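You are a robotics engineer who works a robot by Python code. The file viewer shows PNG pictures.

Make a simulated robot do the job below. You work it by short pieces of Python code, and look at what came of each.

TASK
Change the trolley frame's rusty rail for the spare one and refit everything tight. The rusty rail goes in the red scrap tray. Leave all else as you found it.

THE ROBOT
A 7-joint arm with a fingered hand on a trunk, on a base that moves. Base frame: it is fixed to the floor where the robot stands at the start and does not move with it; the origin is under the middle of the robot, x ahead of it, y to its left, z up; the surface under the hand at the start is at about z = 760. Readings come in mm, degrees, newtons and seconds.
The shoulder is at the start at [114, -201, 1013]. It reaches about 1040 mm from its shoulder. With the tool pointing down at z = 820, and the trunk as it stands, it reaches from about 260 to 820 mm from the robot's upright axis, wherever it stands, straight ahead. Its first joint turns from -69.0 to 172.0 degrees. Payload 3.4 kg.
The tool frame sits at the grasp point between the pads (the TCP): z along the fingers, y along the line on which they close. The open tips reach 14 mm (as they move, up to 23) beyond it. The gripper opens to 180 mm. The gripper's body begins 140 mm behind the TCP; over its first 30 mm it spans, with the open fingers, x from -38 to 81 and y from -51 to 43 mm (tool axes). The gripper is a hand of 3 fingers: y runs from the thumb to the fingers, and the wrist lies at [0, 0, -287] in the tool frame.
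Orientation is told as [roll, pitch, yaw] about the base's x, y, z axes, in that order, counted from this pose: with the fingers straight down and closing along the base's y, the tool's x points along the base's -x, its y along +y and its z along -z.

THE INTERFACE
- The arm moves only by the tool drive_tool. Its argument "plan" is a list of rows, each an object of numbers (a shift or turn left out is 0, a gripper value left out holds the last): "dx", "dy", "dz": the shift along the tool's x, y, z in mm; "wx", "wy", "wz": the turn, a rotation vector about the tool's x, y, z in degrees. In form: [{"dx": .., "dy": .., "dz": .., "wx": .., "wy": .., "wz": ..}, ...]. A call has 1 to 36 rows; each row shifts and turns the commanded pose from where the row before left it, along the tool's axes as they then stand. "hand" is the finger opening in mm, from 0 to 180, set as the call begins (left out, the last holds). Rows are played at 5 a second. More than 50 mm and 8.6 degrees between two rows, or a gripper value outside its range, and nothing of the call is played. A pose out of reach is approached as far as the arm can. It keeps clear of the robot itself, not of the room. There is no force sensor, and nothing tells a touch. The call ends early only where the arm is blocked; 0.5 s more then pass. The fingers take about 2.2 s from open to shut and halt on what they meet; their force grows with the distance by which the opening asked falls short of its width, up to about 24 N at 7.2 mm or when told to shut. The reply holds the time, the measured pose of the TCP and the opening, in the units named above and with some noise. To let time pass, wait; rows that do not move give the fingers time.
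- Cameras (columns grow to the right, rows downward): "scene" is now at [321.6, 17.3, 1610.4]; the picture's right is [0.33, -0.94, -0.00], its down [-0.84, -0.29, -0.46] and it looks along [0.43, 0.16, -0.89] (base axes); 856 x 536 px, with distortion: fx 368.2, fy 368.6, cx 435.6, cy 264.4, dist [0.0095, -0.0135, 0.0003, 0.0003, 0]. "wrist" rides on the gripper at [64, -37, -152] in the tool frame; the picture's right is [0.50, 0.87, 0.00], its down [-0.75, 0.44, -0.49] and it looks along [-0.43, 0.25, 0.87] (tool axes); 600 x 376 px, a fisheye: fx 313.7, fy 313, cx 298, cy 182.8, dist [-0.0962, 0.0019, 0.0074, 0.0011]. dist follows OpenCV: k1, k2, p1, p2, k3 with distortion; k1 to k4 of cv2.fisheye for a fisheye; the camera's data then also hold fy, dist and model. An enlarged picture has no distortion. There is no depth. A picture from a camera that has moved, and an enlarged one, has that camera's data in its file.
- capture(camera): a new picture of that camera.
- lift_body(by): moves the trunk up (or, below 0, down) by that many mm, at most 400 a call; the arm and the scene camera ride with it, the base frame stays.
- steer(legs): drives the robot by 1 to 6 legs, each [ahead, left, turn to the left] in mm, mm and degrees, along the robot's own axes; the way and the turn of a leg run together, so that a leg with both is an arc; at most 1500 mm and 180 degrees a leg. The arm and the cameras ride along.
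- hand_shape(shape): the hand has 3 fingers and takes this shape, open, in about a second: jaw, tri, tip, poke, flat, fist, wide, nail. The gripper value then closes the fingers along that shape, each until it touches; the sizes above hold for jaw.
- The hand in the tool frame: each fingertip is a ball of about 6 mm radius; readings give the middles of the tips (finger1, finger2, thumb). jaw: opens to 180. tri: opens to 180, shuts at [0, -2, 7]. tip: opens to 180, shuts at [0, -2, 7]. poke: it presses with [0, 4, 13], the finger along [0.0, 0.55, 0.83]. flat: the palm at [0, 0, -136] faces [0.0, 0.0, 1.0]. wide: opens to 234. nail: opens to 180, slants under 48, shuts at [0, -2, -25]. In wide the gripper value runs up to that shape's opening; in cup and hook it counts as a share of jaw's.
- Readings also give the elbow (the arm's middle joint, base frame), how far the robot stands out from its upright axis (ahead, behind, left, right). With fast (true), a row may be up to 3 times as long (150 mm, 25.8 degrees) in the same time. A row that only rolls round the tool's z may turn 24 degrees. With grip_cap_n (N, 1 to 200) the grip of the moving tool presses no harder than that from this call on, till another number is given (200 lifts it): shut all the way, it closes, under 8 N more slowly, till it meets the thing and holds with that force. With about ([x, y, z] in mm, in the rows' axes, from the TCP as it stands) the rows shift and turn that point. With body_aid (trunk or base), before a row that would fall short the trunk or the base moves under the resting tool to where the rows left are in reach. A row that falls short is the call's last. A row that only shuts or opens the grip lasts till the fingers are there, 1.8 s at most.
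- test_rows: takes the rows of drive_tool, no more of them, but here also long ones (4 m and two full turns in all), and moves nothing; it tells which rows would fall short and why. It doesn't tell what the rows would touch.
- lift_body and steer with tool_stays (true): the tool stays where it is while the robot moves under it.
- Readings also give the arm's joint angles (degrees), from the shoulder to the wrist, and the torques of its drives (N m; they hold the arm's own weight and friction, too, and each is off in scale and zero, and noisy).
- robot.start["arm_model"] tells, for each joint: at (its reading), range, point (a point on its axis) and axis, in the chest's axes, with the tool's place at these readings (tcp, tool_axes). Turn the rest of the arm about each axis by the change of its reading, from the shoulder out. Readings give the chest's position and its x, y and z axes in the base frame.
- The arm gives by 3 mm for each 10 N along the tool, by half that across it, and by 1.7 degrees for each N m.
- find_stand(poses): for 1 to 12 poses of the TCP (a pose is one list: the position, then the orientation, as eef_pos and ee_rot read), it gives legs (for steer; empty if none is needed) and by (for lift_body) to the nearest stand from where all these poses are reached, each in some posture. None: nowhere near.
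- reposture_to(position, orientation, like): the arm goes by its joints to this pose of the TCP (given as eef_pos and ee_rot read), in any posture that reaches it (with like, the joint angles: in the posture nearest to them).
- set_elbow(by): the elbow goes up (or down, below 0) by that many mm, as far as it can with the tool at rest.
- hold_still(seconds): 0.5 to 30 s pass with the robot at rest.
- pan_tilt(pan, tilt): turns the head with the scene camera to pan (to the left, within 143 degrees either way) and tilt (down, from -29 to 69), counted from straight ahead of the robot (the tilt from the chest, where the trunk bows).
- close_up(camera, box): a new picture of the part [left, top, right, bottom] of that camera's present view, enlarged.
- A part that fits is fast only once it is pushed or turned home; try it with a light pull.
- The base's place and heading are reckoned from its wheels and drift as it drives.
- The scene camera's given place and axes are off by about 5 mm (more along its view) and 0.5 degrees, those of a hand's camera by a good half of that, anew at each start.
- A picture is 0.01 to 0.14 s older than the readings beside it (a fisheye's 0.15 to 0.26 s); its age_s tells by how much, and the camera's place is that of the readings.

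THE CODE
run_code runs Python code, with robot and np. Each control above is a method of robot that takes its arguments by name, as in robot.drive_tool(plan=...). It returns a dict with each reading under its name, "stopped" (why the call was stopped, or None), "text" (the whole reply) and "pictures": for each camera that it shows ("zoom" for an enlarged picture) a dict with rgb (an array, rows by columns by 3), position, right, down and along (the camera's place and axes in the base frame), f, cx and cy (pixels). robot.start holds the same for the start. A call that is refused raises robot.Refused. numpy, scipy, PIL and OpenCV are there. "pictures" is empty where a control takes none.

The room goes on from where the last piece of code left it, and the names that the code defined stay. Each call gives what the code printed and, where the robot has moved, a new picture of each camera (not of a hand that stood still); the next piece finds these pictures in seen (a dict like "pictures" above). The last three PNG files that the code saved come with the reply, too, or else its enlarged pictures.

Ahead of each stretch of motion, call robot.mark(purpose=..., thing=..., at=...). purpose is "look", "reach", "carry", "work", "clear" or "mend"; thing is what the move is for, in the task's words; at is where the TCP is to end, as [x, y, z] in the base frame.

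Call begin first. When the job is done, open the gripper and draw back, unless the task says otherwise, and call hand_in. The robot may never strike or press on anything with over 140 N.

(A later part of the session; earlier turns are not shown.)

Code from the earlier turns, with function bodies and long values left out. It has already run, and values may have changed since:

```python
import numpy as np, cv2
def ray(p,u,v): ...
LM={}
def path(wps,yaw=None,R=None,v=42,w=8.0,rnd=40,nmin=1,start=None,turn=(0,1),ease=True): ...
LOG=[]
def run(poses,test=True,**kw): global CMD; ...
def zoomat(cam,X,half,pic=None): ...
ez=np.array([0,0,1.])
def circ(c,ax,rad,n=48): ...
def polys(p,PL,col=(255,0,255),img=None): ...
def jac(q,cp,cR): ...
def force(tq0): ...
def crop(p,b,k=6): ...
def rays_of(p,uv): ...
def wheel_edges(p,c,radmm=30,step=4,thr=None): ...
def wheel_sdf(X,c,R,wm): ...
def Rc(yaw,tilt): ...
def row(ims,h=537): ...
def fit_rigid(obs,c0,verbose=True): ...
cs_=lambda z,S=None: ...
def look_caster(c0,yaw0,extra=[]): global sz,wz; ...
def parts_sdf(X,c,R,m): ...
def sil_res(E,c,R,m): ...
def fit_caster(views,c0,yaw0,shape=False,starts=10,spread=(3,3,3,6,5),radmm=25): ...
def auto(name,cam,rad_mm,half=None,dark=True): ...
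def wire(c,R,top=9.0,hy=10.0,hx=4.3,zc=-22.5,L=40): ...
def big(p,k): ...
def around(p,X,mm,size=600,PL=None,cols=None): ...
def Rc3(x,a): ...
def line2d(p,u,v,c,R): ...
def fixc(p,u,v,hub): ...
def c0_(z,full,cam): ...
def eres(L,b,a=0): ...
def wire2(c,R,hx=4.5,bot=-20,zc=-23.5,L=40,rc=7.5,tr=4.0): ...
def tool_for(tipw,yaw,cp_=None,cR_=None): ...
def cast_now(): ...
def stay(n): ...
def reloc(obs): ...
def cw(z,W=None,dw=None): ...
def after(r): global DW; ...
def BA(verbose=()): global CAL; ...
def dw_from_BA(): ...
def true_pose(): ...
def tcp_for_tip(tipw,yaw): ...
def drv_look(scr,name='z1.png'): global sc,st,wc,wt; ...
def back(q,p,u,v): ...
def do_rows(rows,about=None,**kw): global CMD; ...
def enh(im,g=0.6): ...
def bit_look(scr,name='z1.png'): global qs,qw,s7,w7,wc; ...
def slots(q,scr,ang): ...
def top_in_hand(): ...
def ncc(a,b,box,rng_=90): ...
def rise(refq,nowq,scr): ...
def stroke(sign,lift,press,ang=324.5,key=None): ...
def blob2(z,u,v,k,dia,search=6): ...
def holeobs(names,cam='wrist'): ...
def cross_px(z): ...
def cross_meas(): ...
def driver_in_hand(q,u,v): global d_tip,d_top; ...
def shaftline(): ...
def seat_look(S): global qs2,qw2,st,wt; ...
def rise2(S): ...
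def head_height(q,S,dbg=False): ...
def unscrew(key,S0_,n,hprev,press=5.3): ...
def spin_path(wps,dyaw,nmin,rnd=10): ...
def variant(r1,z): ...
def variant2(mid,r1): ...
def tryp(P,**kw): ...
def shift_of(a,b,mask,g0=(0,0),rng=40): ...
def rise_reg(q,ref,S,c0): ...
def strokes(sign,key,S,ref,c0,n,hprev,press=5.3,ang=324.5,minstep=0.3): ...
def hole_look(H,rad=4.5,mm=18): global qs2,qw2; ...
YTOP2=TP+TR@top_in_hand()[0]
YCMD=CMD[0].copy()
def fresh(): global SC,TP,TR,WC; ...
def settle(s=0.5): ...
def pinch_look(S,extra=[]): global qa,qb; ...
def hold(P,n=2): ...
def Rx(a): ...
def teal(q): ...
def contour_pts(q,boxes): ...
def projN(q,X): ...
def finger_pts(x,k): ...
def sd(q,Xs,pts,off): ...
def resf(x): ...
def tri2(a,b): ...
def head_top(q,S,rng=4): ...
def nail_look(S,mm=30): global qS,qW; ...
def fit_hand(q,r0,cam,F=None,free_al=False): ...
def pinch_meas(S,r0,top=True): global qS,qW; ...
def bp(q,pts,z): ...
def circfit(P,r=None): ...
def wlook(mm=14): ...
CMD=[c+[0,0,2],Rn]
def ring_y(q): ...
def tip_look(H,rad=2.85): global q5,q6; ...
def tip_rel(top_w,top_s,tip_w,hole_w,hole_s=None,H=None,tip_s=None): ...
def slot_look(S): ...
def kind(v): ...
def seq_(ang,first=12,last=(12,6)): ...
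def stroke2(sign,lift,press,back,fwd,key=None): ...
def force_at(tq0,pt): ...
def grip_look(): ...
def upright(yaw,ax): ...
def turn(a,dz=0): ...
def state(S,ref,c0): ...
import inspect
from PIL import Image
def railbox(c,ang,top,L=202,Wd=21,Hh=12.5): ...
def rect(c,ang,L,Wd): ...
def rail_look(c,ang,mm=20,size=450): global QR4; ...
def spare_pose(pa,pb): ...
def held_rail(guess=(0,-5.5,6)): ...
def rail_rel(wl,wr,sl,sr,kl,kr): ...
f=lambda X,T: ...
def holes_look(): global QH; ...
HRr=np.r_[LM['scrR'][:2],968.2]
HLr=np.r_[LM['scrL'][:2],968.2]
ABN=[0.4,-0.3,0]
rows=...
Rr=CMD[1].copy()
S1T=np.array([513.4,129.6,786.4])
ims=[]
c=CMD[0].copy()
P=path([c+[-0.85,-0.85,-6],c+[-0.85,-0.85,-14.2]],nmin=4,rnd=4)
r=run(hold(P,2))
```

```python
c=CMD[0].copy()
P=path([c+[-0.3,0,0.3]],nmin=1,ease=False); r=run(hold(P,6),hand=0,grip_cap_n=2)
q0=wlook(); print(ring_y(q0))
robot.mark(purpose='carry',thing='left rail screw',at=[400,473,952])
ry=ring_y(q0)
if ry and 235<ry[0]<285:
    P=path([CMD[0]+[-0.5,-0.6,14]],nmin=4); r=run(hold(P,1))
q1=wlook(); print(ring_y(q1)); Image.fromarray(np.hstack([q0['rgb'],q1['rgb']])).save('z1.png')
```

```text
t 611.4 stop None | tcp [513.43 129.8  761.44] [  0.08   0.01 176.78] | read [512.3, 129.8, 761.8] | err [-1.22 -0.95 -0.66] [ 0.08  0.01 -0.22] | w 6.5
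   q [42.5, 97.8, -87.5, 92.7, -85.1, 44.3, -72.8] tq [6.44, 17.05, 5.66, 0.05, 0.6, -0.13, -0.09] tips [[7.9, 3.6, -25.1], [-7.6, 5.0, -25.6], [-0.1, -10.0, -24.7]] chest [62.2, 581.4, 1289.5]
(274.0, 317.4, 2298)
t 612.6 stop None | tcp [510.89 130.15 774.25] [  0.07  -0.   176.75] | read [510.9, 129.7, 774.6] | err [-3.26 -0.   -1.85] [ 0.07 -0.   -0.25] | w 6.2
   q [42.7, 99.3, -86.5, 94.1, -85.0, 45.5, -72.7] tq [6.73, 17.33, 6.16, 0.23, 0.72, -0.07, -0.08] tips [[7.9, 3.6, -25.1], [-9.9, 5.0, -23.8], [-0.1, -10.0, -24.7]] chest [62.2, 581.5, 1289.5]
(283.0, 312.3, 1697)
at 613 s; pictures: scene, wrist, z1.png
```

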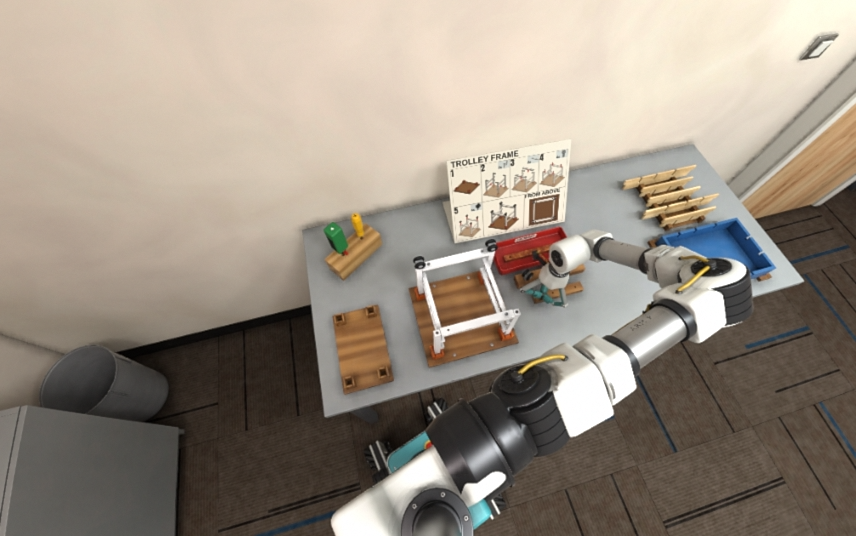

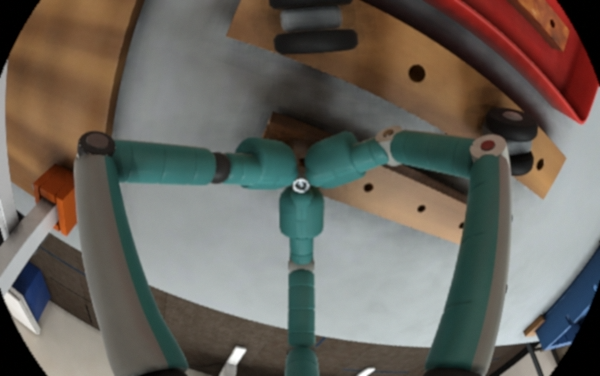

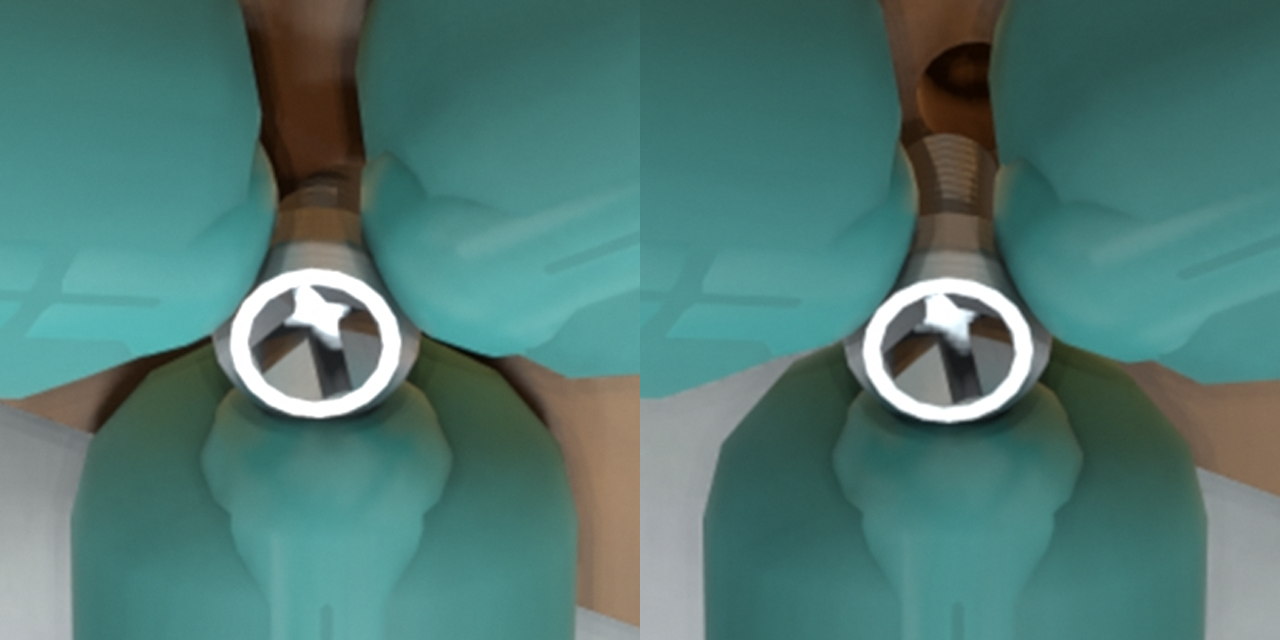

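```python
c=CMD[0].copy()
P=path([c+[0,0,120],[470,215,1018],[399.9,470.3,1010],[399.9,470.3,962]],rnd=[70,70,38],v=44)
print(len(P)); r=run(hold(P,2))
q2=wlook(); print(ring_y(q2)); tip_look(HLr,3.1)
```

```text
15
t 616.0 stop None | tcp [398.19 470.44 961.46] [  0.05  -0.11 176.74] | read [395.7, 470.3, 961.8] | err [-1.71  0.14 -0.54] [ 0.05 -0.11 -0.26] | w 6.2
   q [49.9, 71.2, -52.8, 139.2, -99.9, 98.1, -2.8] tq [11.79, 8.92, 5.92, 2.01, 0.78, -0.22, -0.13] tips [[7.9, 3.6, -25.1], [-9.9, 4.1, -25.7], [0.0, -9.4, -24.9]] chest [61.3, 584.3, 1290.1]
(280.0, 311.6, 1867)
at 616 s; pictures: scene, wrist, z2.png
```

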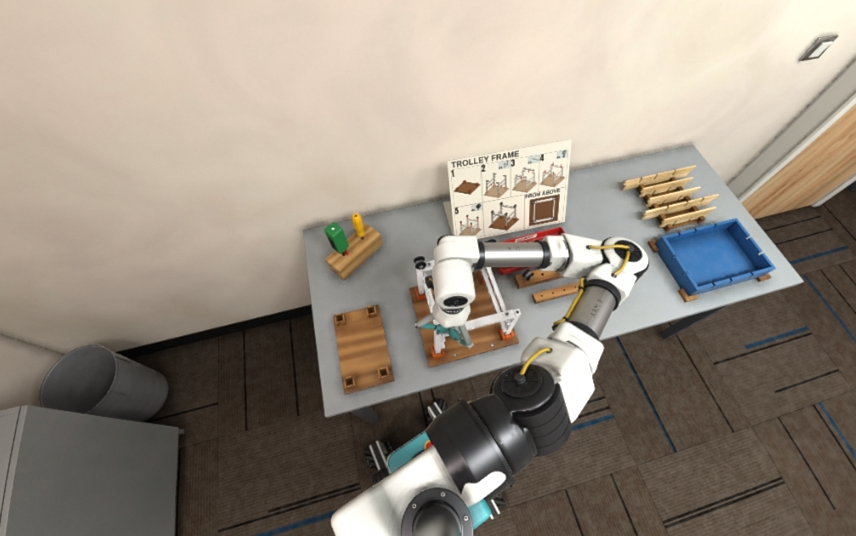

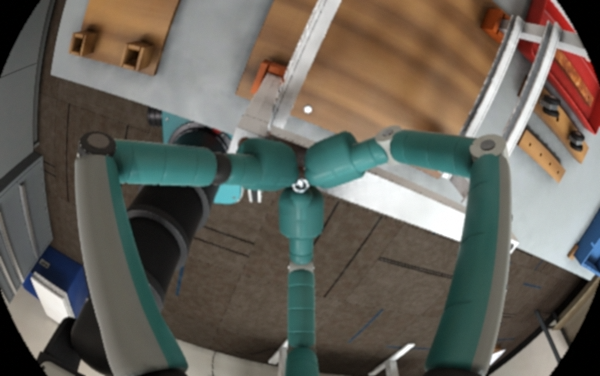

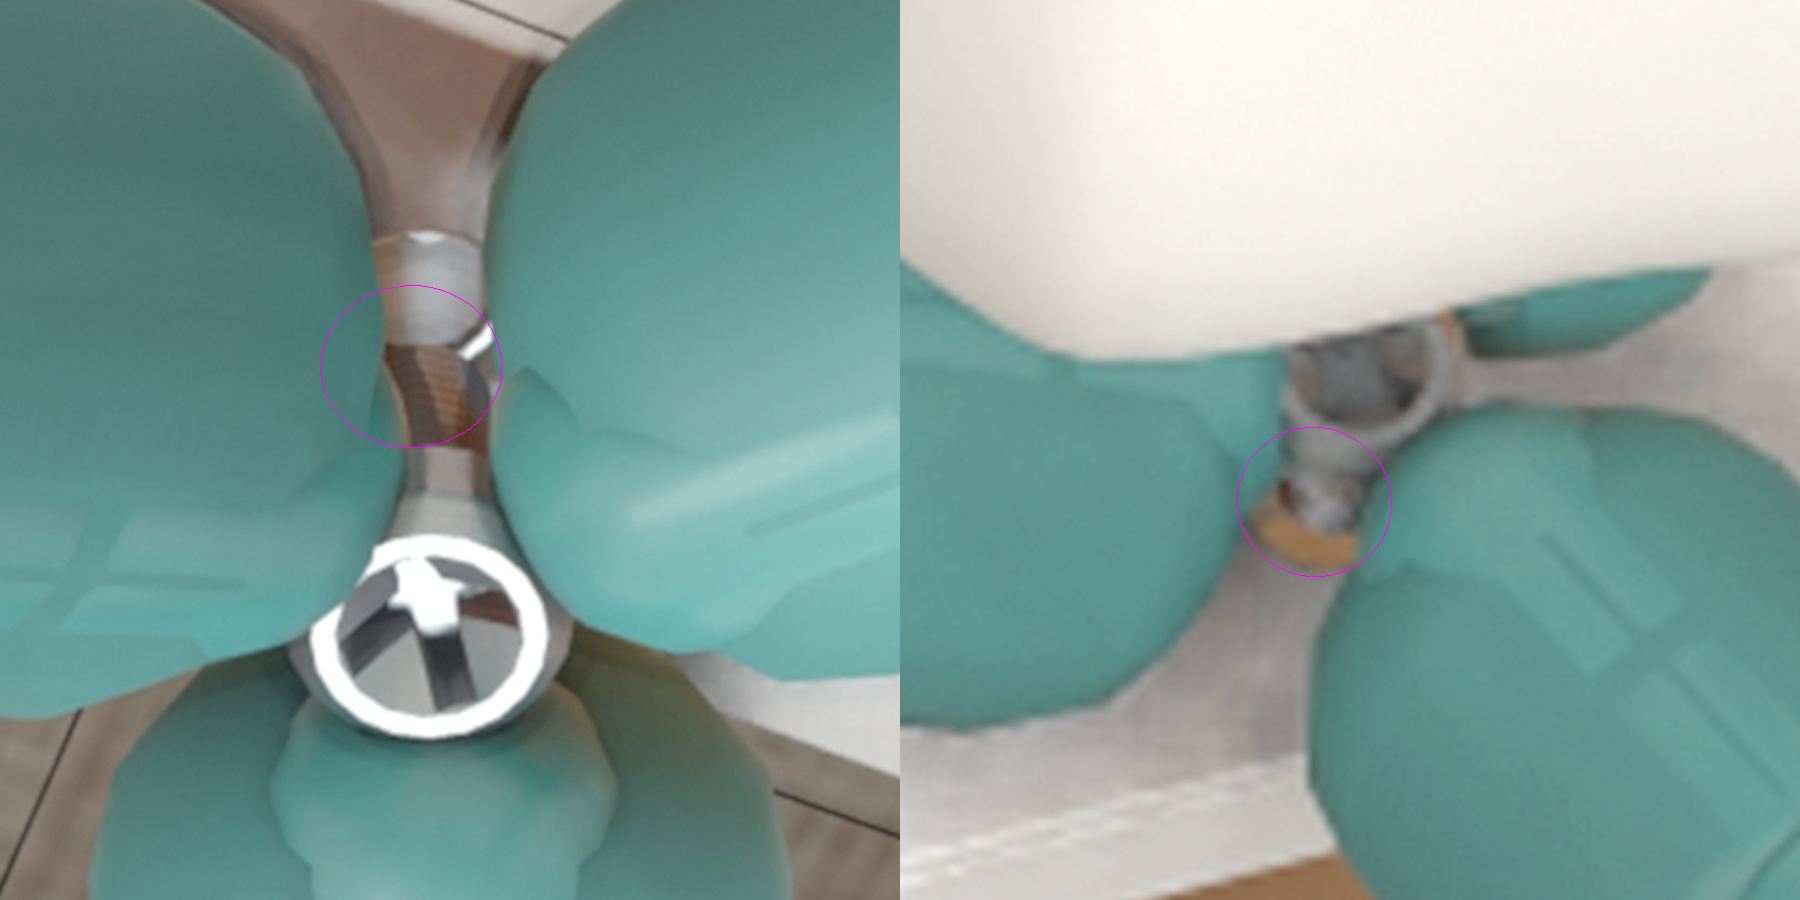

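```python
d=tip_rel((430,637),(467,368),(418,401),(422,310),hole_s=(419,496))
d2=tip_rel((430,637),(467,368),(418,401),(422,310),hole_s=(419,496),tip_s=(433,484))
```

```text
top [397.6  470.58 985.31] 0.34 hole [398.99 471.57 965.56] 0.29 tip-top [ -0.05   0.72 -15.8 ] tip-hole [-1.44 -0.27  3.95]
top [397.6  470.58 985.31] 0.34 hole [398.99 471.57 965.56] 0.29 tip-top [  0.32   0.71 -15.03] tip-hole [-1.07 -0.29  4.72]
at 616 s; pictures: none, as the robot has not moved
```

```python
c=CMD[0].copy()
P=path([c+[1.2,0.25,-1],c+[1.2,0.25,-3.0]],nmin=3,rnd=1); r=run(hold(P,2)); tip_look(HLr,3.1)
```

```text
t 617.1 stop None | tcp [399.55 469.86 958.18] [  0.02   0.03 176.69] | read [397.5, 468.4, 958.3] | err [-1.55 -0.69 -0.82] [ 0.02  0.03 -0.31] | w 6.2
   q [49.5, 71.4, -53.0, 139.0, -100.4, 97.6, -3.1] tq [11.82, 8.94, 5.73, 2.35, 0.78, -0.22, -0.05] tips [[7.9, 3.6, -25.1], [-9.9, 4.1, -25.7], [0.0, -9.4, -24.9]] chest [61.1, 584.1, 1290.0]
at 617 s; pictures: scene, wrist, z2.png
```

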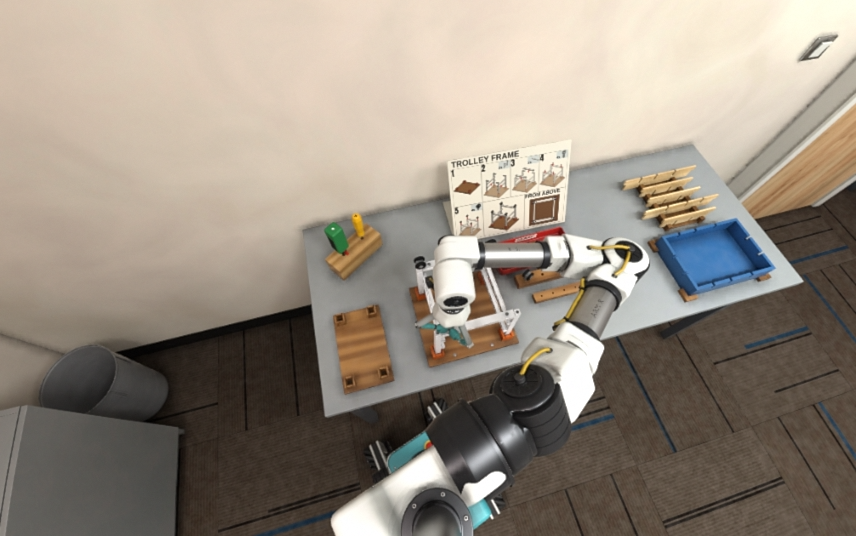

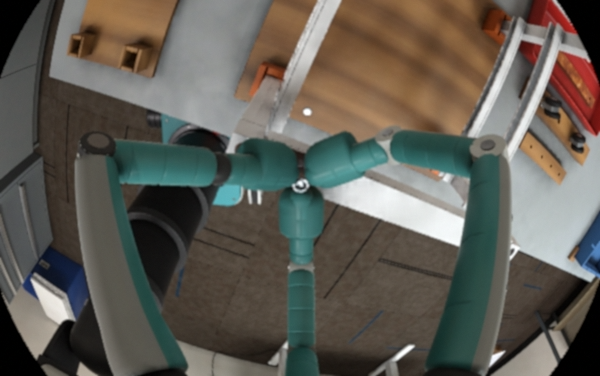

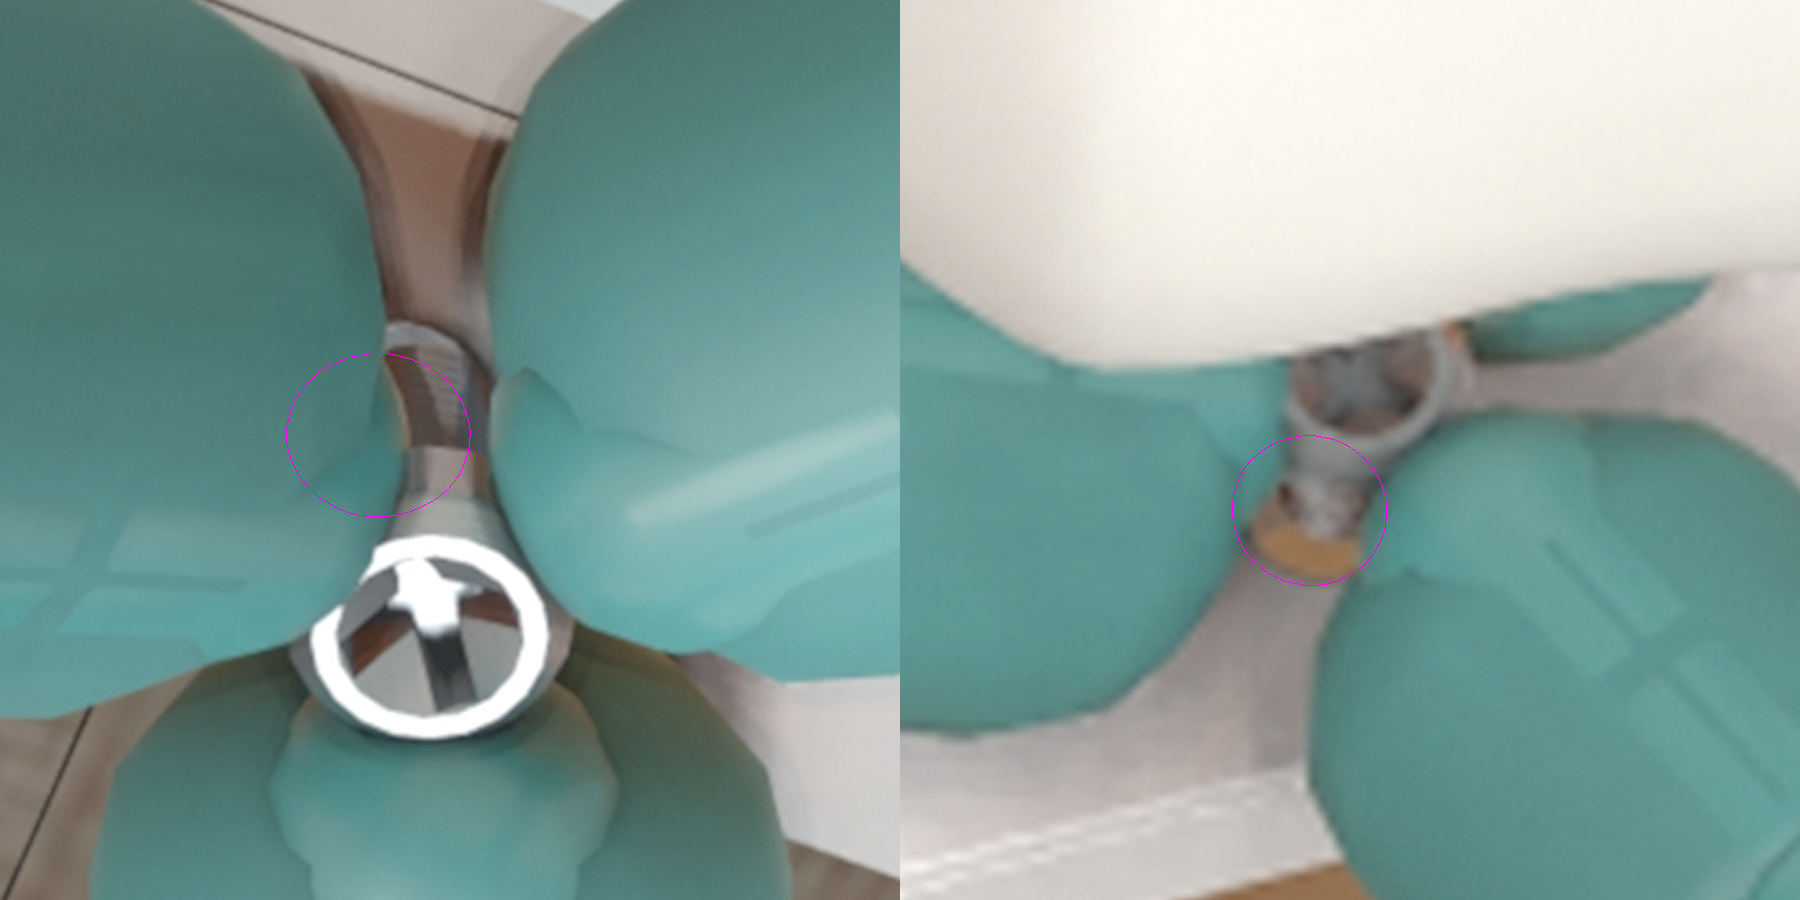

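```python
d=tip_rel((430,637),(468,376),(418,401),(398,400),hole_s=(415,506))
d2=tip_rel((430,637),(468,376),(418,401),(398,400),hole_s=(415,506),tip_s=(435,490))
dd=(d+d2)/2; c=CMD[0].copy(); s=np.array([-dd[0],-dd[1]+0.1,0])
P=path([c+s],nmin=2,ease=False); P+=path([c+s+[0,0.3,-5.6]],nmin=5,start=P[-1]); r=run(hold(P,2)); tip_look(HLr,3.1); print(ring_y(wlook()))
```

```text
top [398.73 469.95 981.66] 0.3 hole [398.72 471.38 966.41] 0.03 tip-top [  0.02   0.71 -15.8 ] tip-hole [ 0.02 -0.72 -0.55]
top [398.73 469.95 981.66] 0.3 hole [398.72 471.38 966.41] 0.03 tip-top [  0.39   0.69 -15.03] tip-hole [ 0.39 -0.74  0.22]
t 619.0 stop None | tcp [398.93 470.61 953.93] [  0.11  -0.05 176.7 ] | read [397.9, 470.7, 953.8] | err [-1.96 -1.07  0.53] [ 0.11 -0.05 -0.3 ] | w 6.3
   q [49.0, 71.0, -53.4, 138.7, -101.3, 97.3, -3.1] tq [11.34, 9.09, 5.55, 2.36, 0.88, -0.14, -0.1] tips [[7.9, 3.6, -25.1], [-9.9, 4.1, -25.7], [0.1, -8.6, -25.7]] chest [61.1, 584.2, 1290.0]
(282.0, 312.3, 1973)
at 619 s; pictures: scene, wrist, z2.png
```

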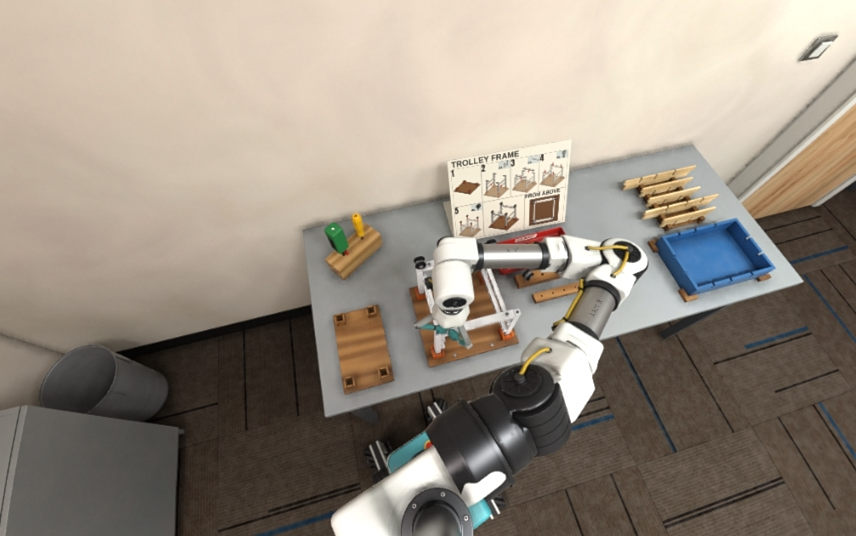

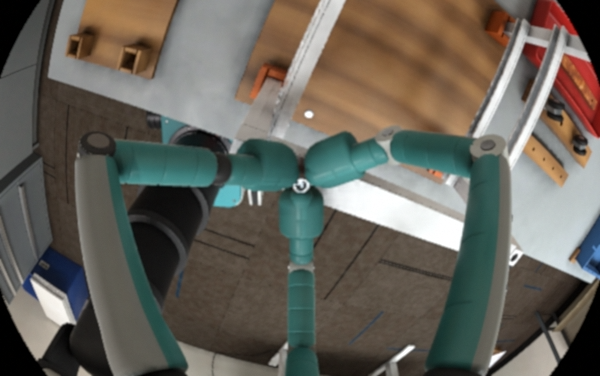

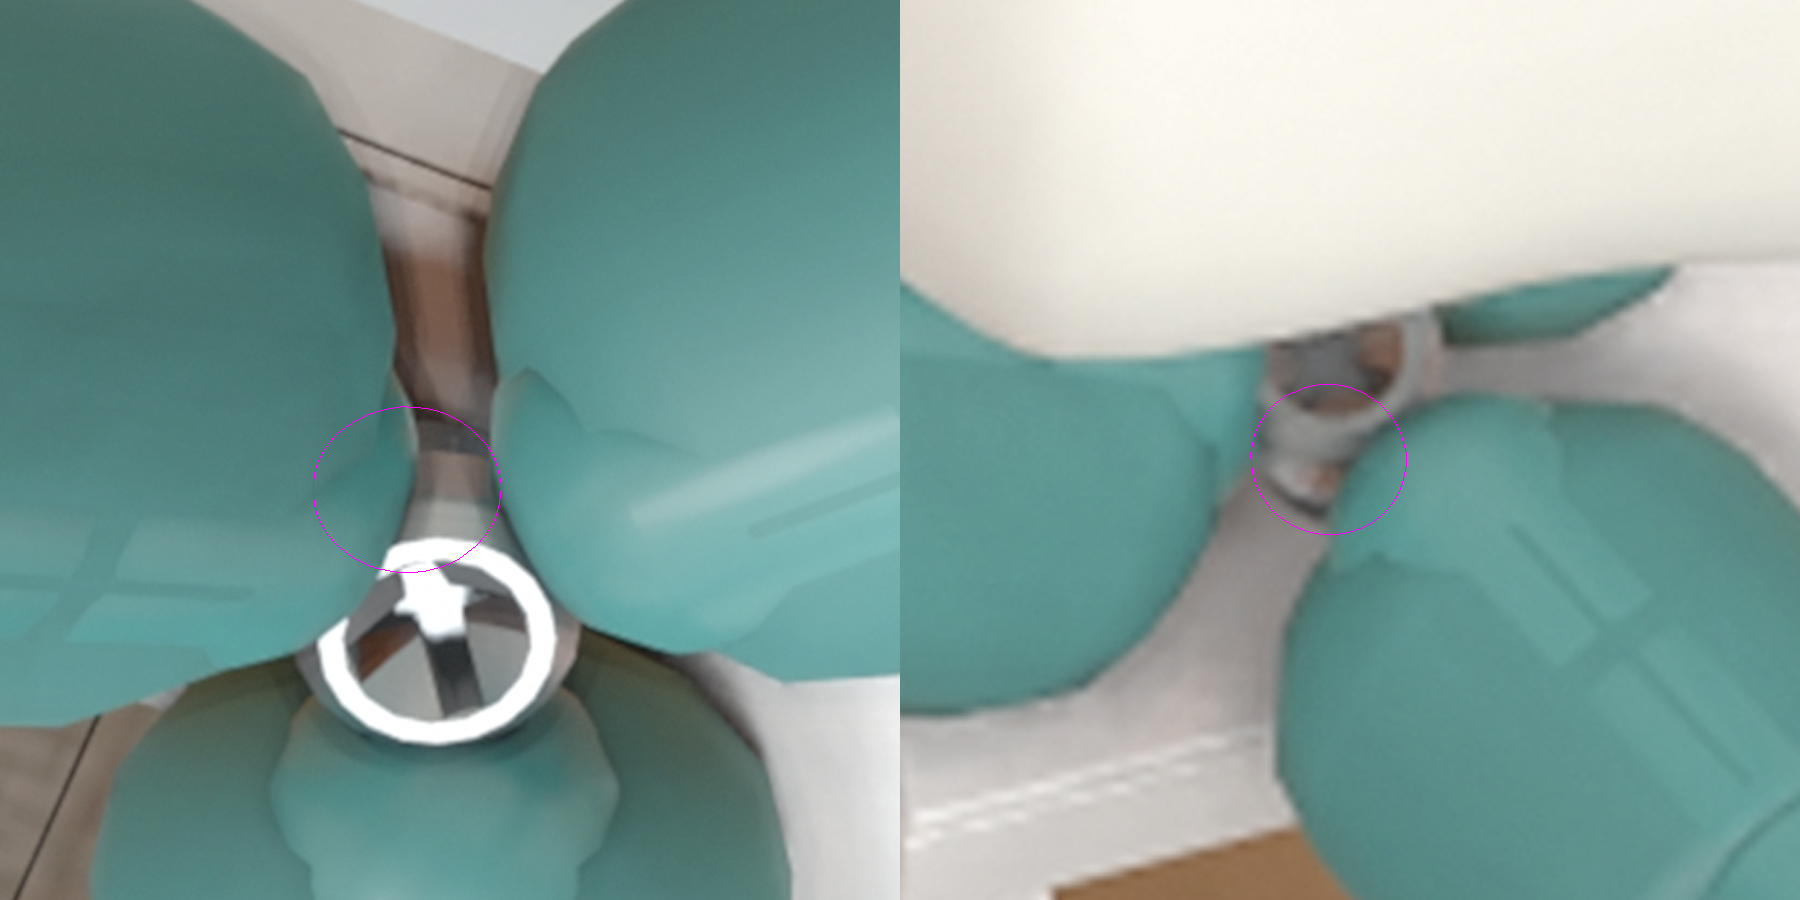

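```python
robot.mark(purpose='clear',thing='left rail screw',at=[401,472,1020])
c=CMD[0].copy(); Rr=CMD[1].copy()
r=run([(c+[0,0,0.3],Rr),(c+[0,0,0.8],Rr)],hand=17,grip_cap_n=200)
robot.mark(purpose='reach',thing='yellow screwdriver',at=[819.8,684,919.5])
P=path([c+[0,0,95],[560,540,1085],[715,590,1075]],yaw=176,rnd=[65,60],v=44); r=run(P)
r=robot.hand_shape(shape='jaw'); after(r)
ims=[]; REFS=[]
for Hh in (HLr,HRr):
    q=around(cs_(zoomat('scene',Hh,14)),Hh+[0,0,4],18,800); REFS.append(q); ims.append(polys(q,[circ(Hh+[.3,-.4,0],ez,3.1),circ(Hh+[.3,-.4,8],ez,3.1)],img=q['rgb'].copy()))
Image.fromarray(np.hstack(ims)).save('z2.png')
```

```text
t 620.8 stop None | tcp [398.75 470.72 954.21] [  0.1   -0.04 176.7 ] | read [397.8, 470.8, 954.0] | err [-2.14 -0.96  0.01] [ 0.1  -0.04 -0.3 ] | w 17.4
   q [49.0, 71.0, -53.4, 138.7, -101.2, 97.3, -3.1] tq [12.01, 8.49, 5.58, 2.06, 0.79, 0.07, -0.08] tips [[11.4, 6.2, -25.5], [-13.0, 7.4, -24.3], [0.1, -14.8, -24.9]] chest [61.0, 584.3, 1290.1]
t 624.2 stop None | tcp [ 713.56  591.   1073.36] [  0.31  -0.14 176.35] | read [711.5, 590.4, 1071.5] | err [-1.44  1.   -1.64] [ 0.31 -0.14  0.35] | w 17.7
   q [89.4, 41.7, -75.5, 73.4, -95.5, 102.9, -34.5] tq [25.88, 1.01, 8.25, 1.64, 0.92, -0.07, -0.03] tips [[13.7, 7.7, -24.8], [-13.0, 7.4, -24.3], [0.1, -14.8, -24.9]] chest [64.0, 585.9, 1289.3]
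t 625.1 stop None | tcp [ 713.22  590.72 1073.87] [  0.31  -0.15 176.35] | read [711.2, 590.1, 1072.0] | err [-1.78  0.72 -1.13] [ 0.31 -0.15  0.35] | w 177.0
   q [89.5, 41.8, -75.4, 73.4, -95.4, 102.9, -34.5] tq [25.53, 0.45, 7.96, 1.16, 0.86, -0.16, -0.1] tips [[79.0, 45.5, 8.2], [-78.8, 44.8, 8.4], [-0.2, -94.0, 8.4]] chest [64.0, 585.9, 1289.3]
at 625 s; pictures: scene, wrist, z2.png
```

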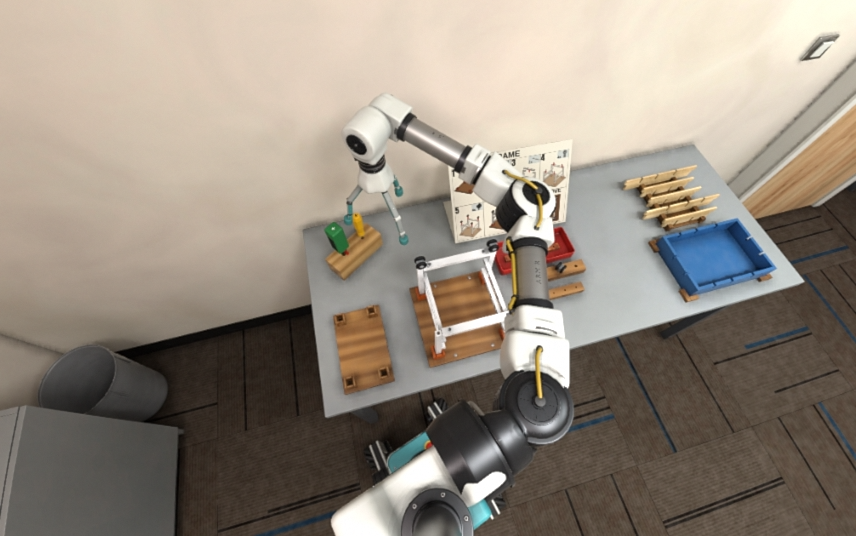

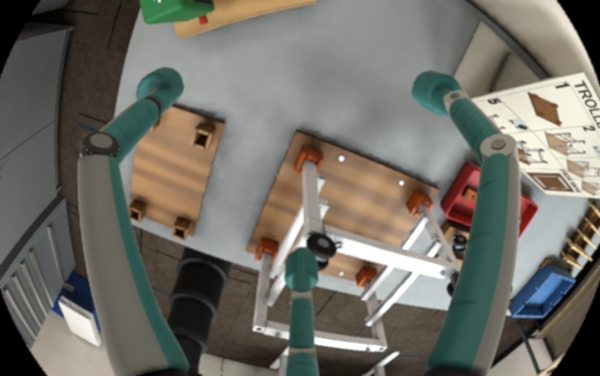

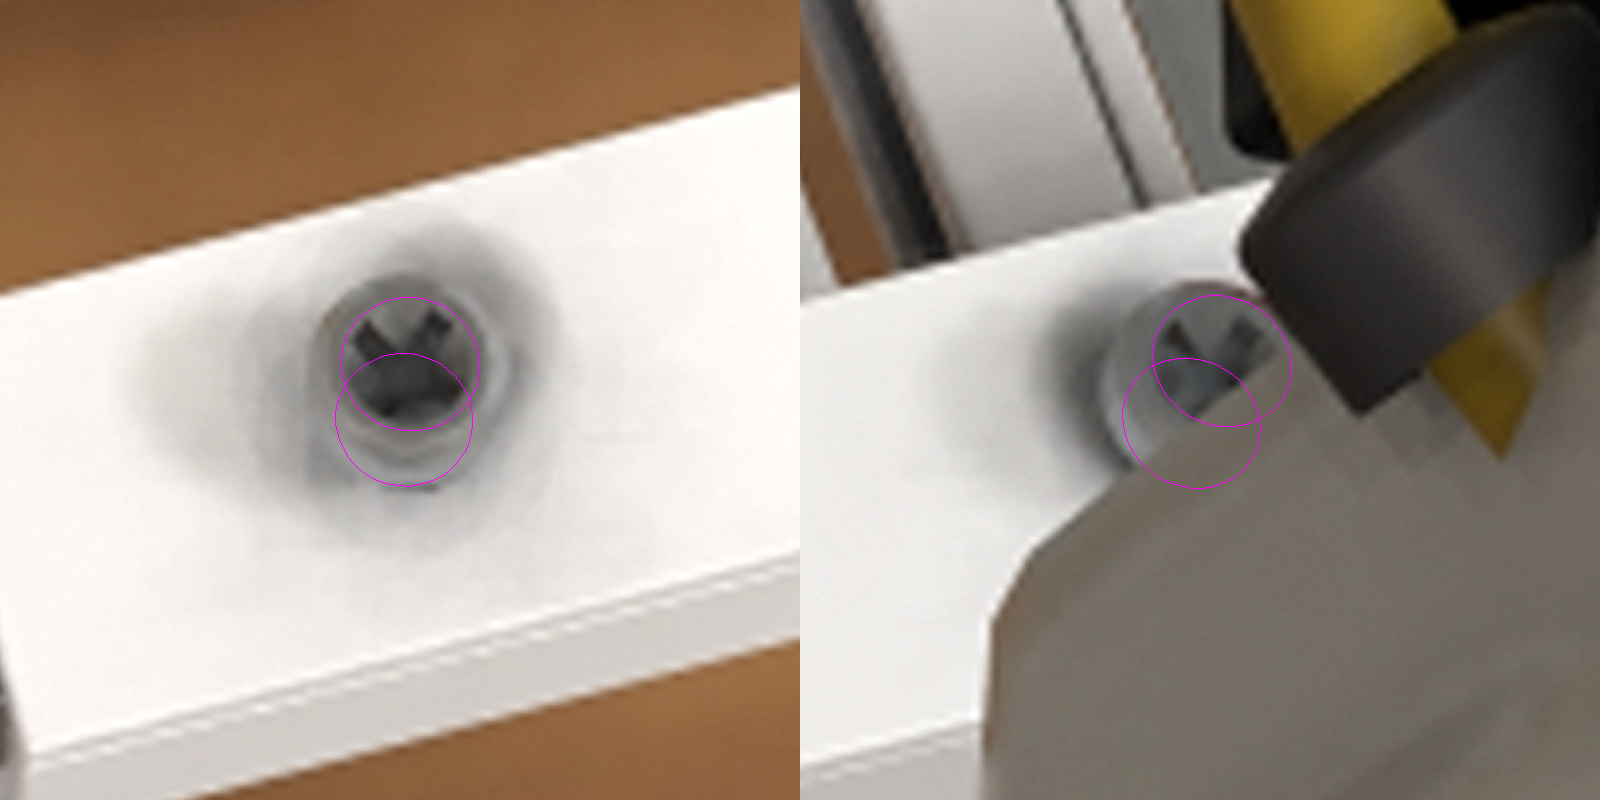

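```python
P=path([[819.2,683,1066],[819.2,683,977]],rnd=45,v=26); print(len(P)); r=run(hold(P,2),hand=50)
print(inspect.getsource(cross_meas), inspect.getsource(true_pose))
try: print(top_in_hand())
except Exception as e: print(e)
X=LM['ytop']; qa=around(cw(zoomat('wrist',X,60)),X,35,900); qb=around(cs_(zoomat('scene',X,24)),X,45,900)
Image.fromarray(np.hstack([polys(q,[circ(X,ez,8)],img=q['rgb'].copy()) for q in (qa,qb)])).save('z1.png'); print(YTOP2,YCMD)
```

```text
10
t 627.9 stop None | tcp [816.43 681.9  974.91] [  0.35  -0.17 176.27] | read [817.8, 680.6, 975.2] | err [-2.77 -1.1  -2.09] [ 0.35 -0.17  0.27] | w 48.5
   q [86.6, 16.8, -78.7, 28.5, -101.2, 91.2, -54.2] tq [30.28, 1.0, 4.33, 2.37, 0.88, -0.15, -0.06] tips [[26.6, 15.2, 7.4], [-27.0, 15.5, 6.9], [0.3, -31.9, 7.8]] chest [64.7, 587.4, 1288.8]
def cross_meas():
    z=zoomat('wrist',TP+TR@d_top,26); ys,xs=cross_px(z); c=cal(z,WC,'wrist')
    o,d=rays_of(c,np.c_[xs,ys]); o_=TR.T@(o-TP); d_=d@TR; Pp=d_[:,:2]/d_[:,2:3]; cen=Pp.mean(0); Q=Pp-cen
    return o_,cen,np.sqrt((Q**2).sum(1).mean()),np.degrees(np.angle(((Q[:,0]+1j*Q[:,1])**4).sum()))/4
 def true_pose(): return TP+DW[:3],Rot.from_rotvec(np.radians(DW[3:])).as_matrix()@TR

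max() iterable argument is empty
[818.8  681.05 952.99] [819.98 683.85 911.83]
at 628 s; pictures: scene, wrist, z1.png
```

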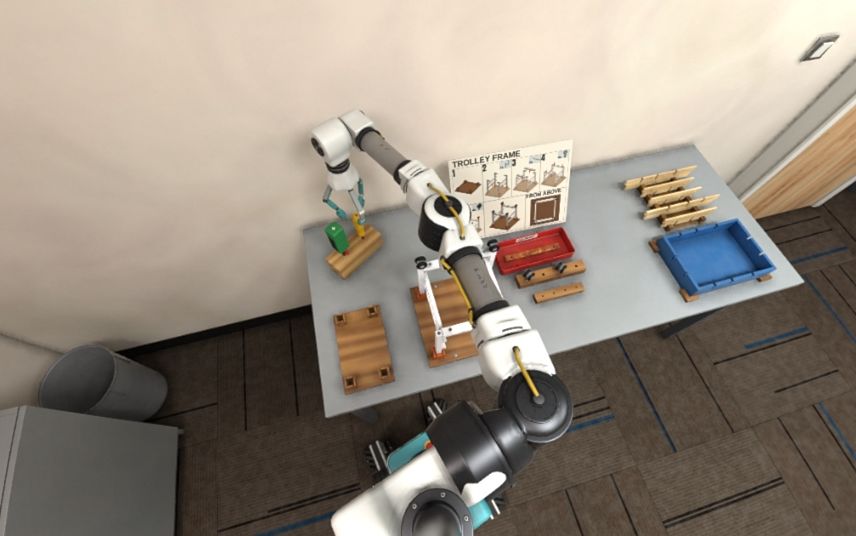

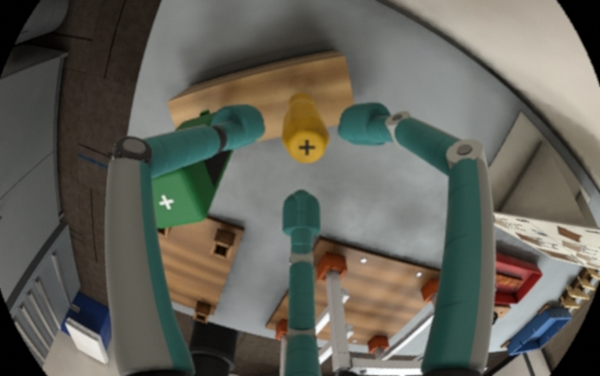

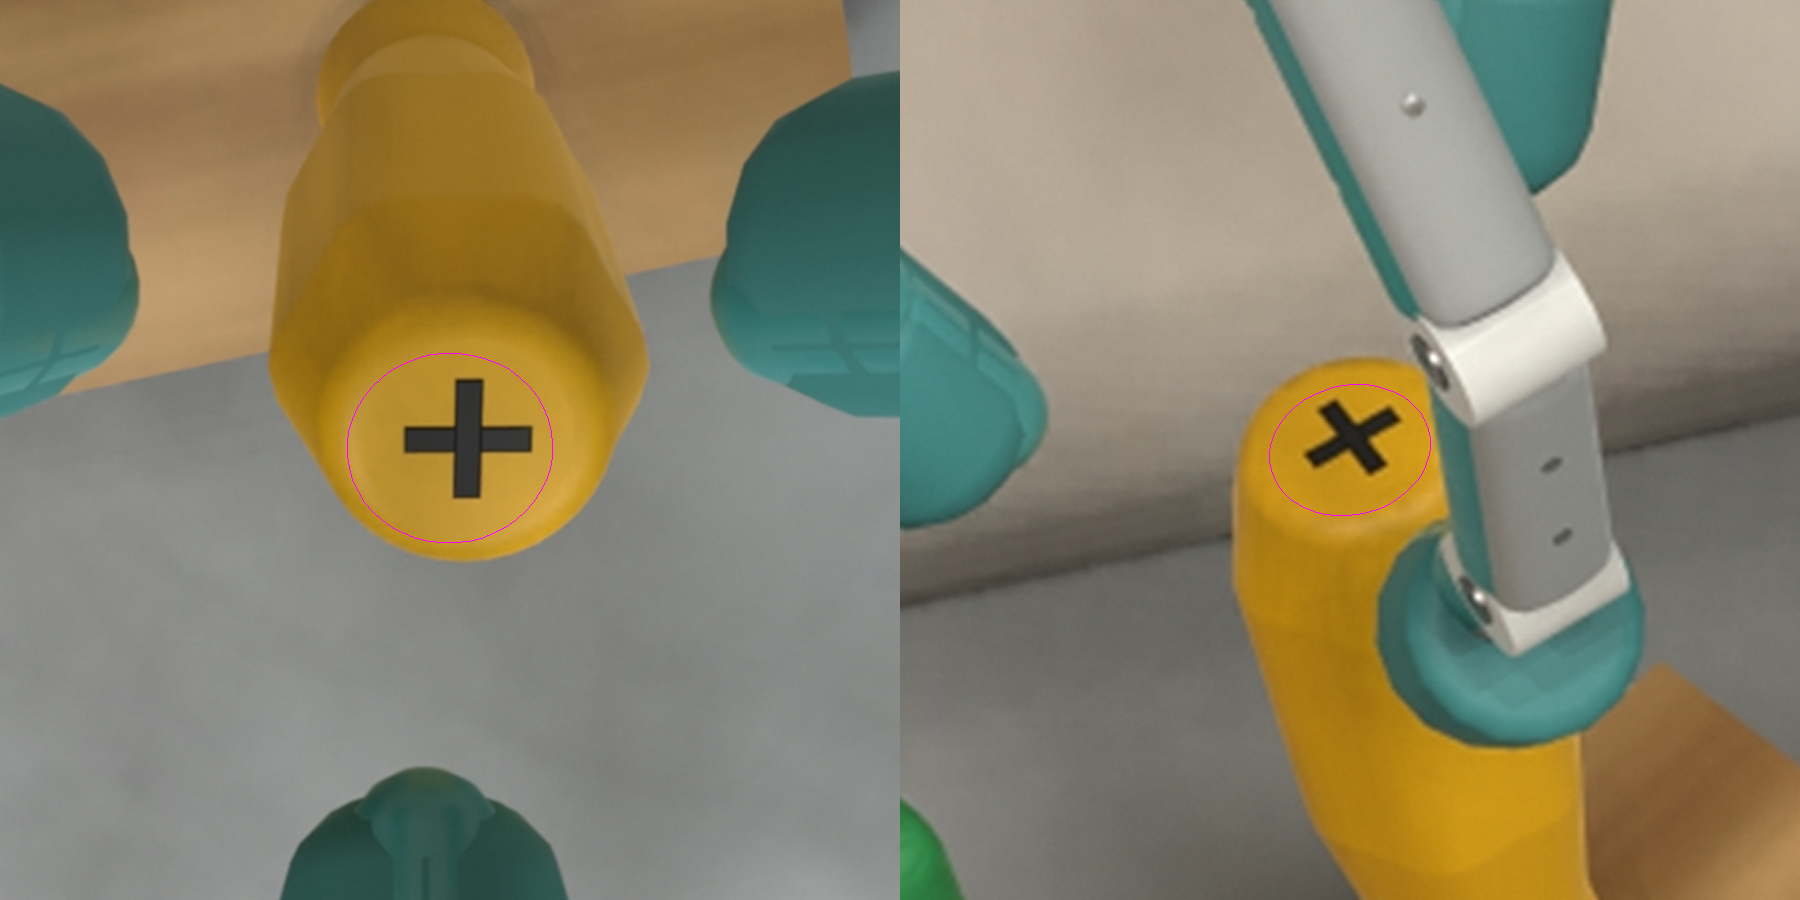

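```python
T,e=tri2(ray(qa,468,438),ray(qb,452,437)); print(T,e,'in tool',TR.T@(T-TP))
d_top=TR.T@(T-TP); print(top_in_hand()); 
for l in LOG:
    if l[1][0]>800 and l[1][2]<930: print(l[0],l[1],l[3],l[4])
```

```text
[818.37 679.21 954.14] [0.18289948808914702, 0.18289948808886974] in tool [ 2.17  2.43 20.78]
(array([ 1.27,  3.17, 23.26]), -30.002811097625575)
51.5 [817.41 678.63 916.87] [816.9 676.7 916.6] [816.3 679.8 916. ]
53.5 [816.71 678.57 916.62] [816.3 677.4 916.4] [816.3 679.8 916. ]
213.5 [820.23 681.34 915.39] [818.2 679.1 915.4] [820.48 683.85 915.33]
214.3 [819.75 681.12 911.15] [818.1 681.2 911.7] [819.98 683.85 911.83]
215.6 [818.69 680.6  909.84] [818.3 678.7 911.2] [819.98 683.85 911.83]
330.5 [818.78 680.83 915.97] [818.3 681.  915.7] [820.  683.9 916.5]
332.2 [819.  681.  916.2] [818.4 681.1 915.9] [820.  683.9 916.5]
404.8 [803.89 679.46 905.54] [801.5 679.6 906.8] [803.79 684.56 905.89]
425.8 [817.9  682.41 917.85] [816.9 680.4 917.9] [819.3 683.8 917.5]
427.0 [817.08 681.96 916.33] [816.8 680.  917.4] [819.3 683.8 917.5]
449.8 [816.14 679.51 916.01] [814.3 679.6 916.8] [818.2 683.5 916.5]
469.0 [817.45 680.68 916.19] [816.2 681.3 916.2] [819.8 684.  917.5]
470.4 [817.4  680.6  915.83] [816.2 681.1 915.8] [819.8 684.  917.5]
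492.8 [814.71 680.91 917.23] [813.2 681.5 917.8] [817.6 683.9 918. ]
at 628 s; pictures: 2003_zoom.png
```

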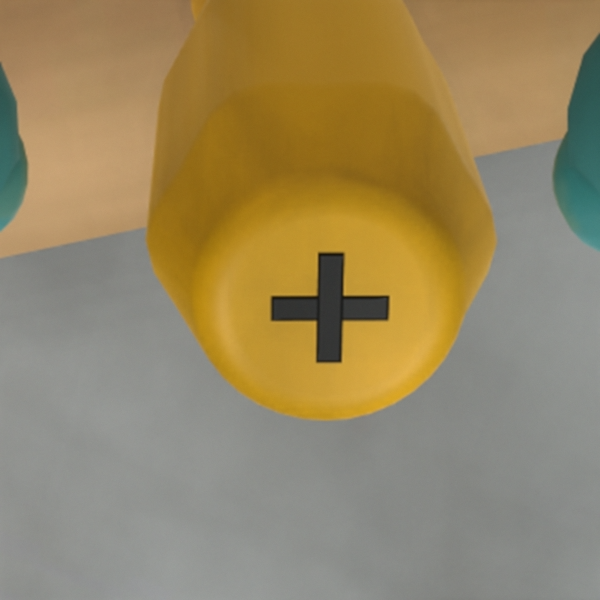

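```python
c=CMD[0].copy()
P=path([c+[0.3,-1.3,-58.5]],nmin=5); r=run(P,hand=44)
r=run(hold([(CMD[0].copy(),CMD[1].copy())],5),hand=24,grip_cap_n=200)
d_top=np.array([0.5,2,-36.5]); print(top_in_hand()); grip_look()
```

```text
t 630.2 stop None | tcp [816.68 680.32 918.07] [  0.32  -0.14 176.23] | read [816.6, 678.4, 918.1] | err [-2.82 -1.38 -0.43] [ 0.32 -0.14  0.23] | w 43.1
   q [82.4, 16.1, -79.2, 26.5, -101.6, 86.4, -55.3] tq [30.15, 0.86, 4.06, 2.41, 0.96, -0.1, -0.09] tips [[23.9, 14.0, 7.0], [-24.8, 13.8, 7.6], [0.8, -28.3, 6.3]] chest [64.6, 587.2, 1288.8]
t 632.6 stop None | tcp [818.42 679.89 917.16] [  0.4   -0.09 176.24] | read [817.0, 679.7, 917.0] | err [-1.08 -1.81 -1.34] [ 0.4  -0.09  0.24] | w 25.0
   q [82.3, 15.9, -79.2, 26.2, -101.6, 86.4, -55.5] tq [30.86, 1.24, 4.15, 2.3, 0.92, -0.21, -0.1] tips [[13.8, 7.4, 5.7], [-17.0, 10.1, 7.3], [0.4, -18.8, 7.1]] chest [64.8, 587.5, 1288.8]
(array([ -2.16,   0.57, -35.33]), -30.095102022454114)
at 633 s; pictures: scene, wrist, z1.png
```

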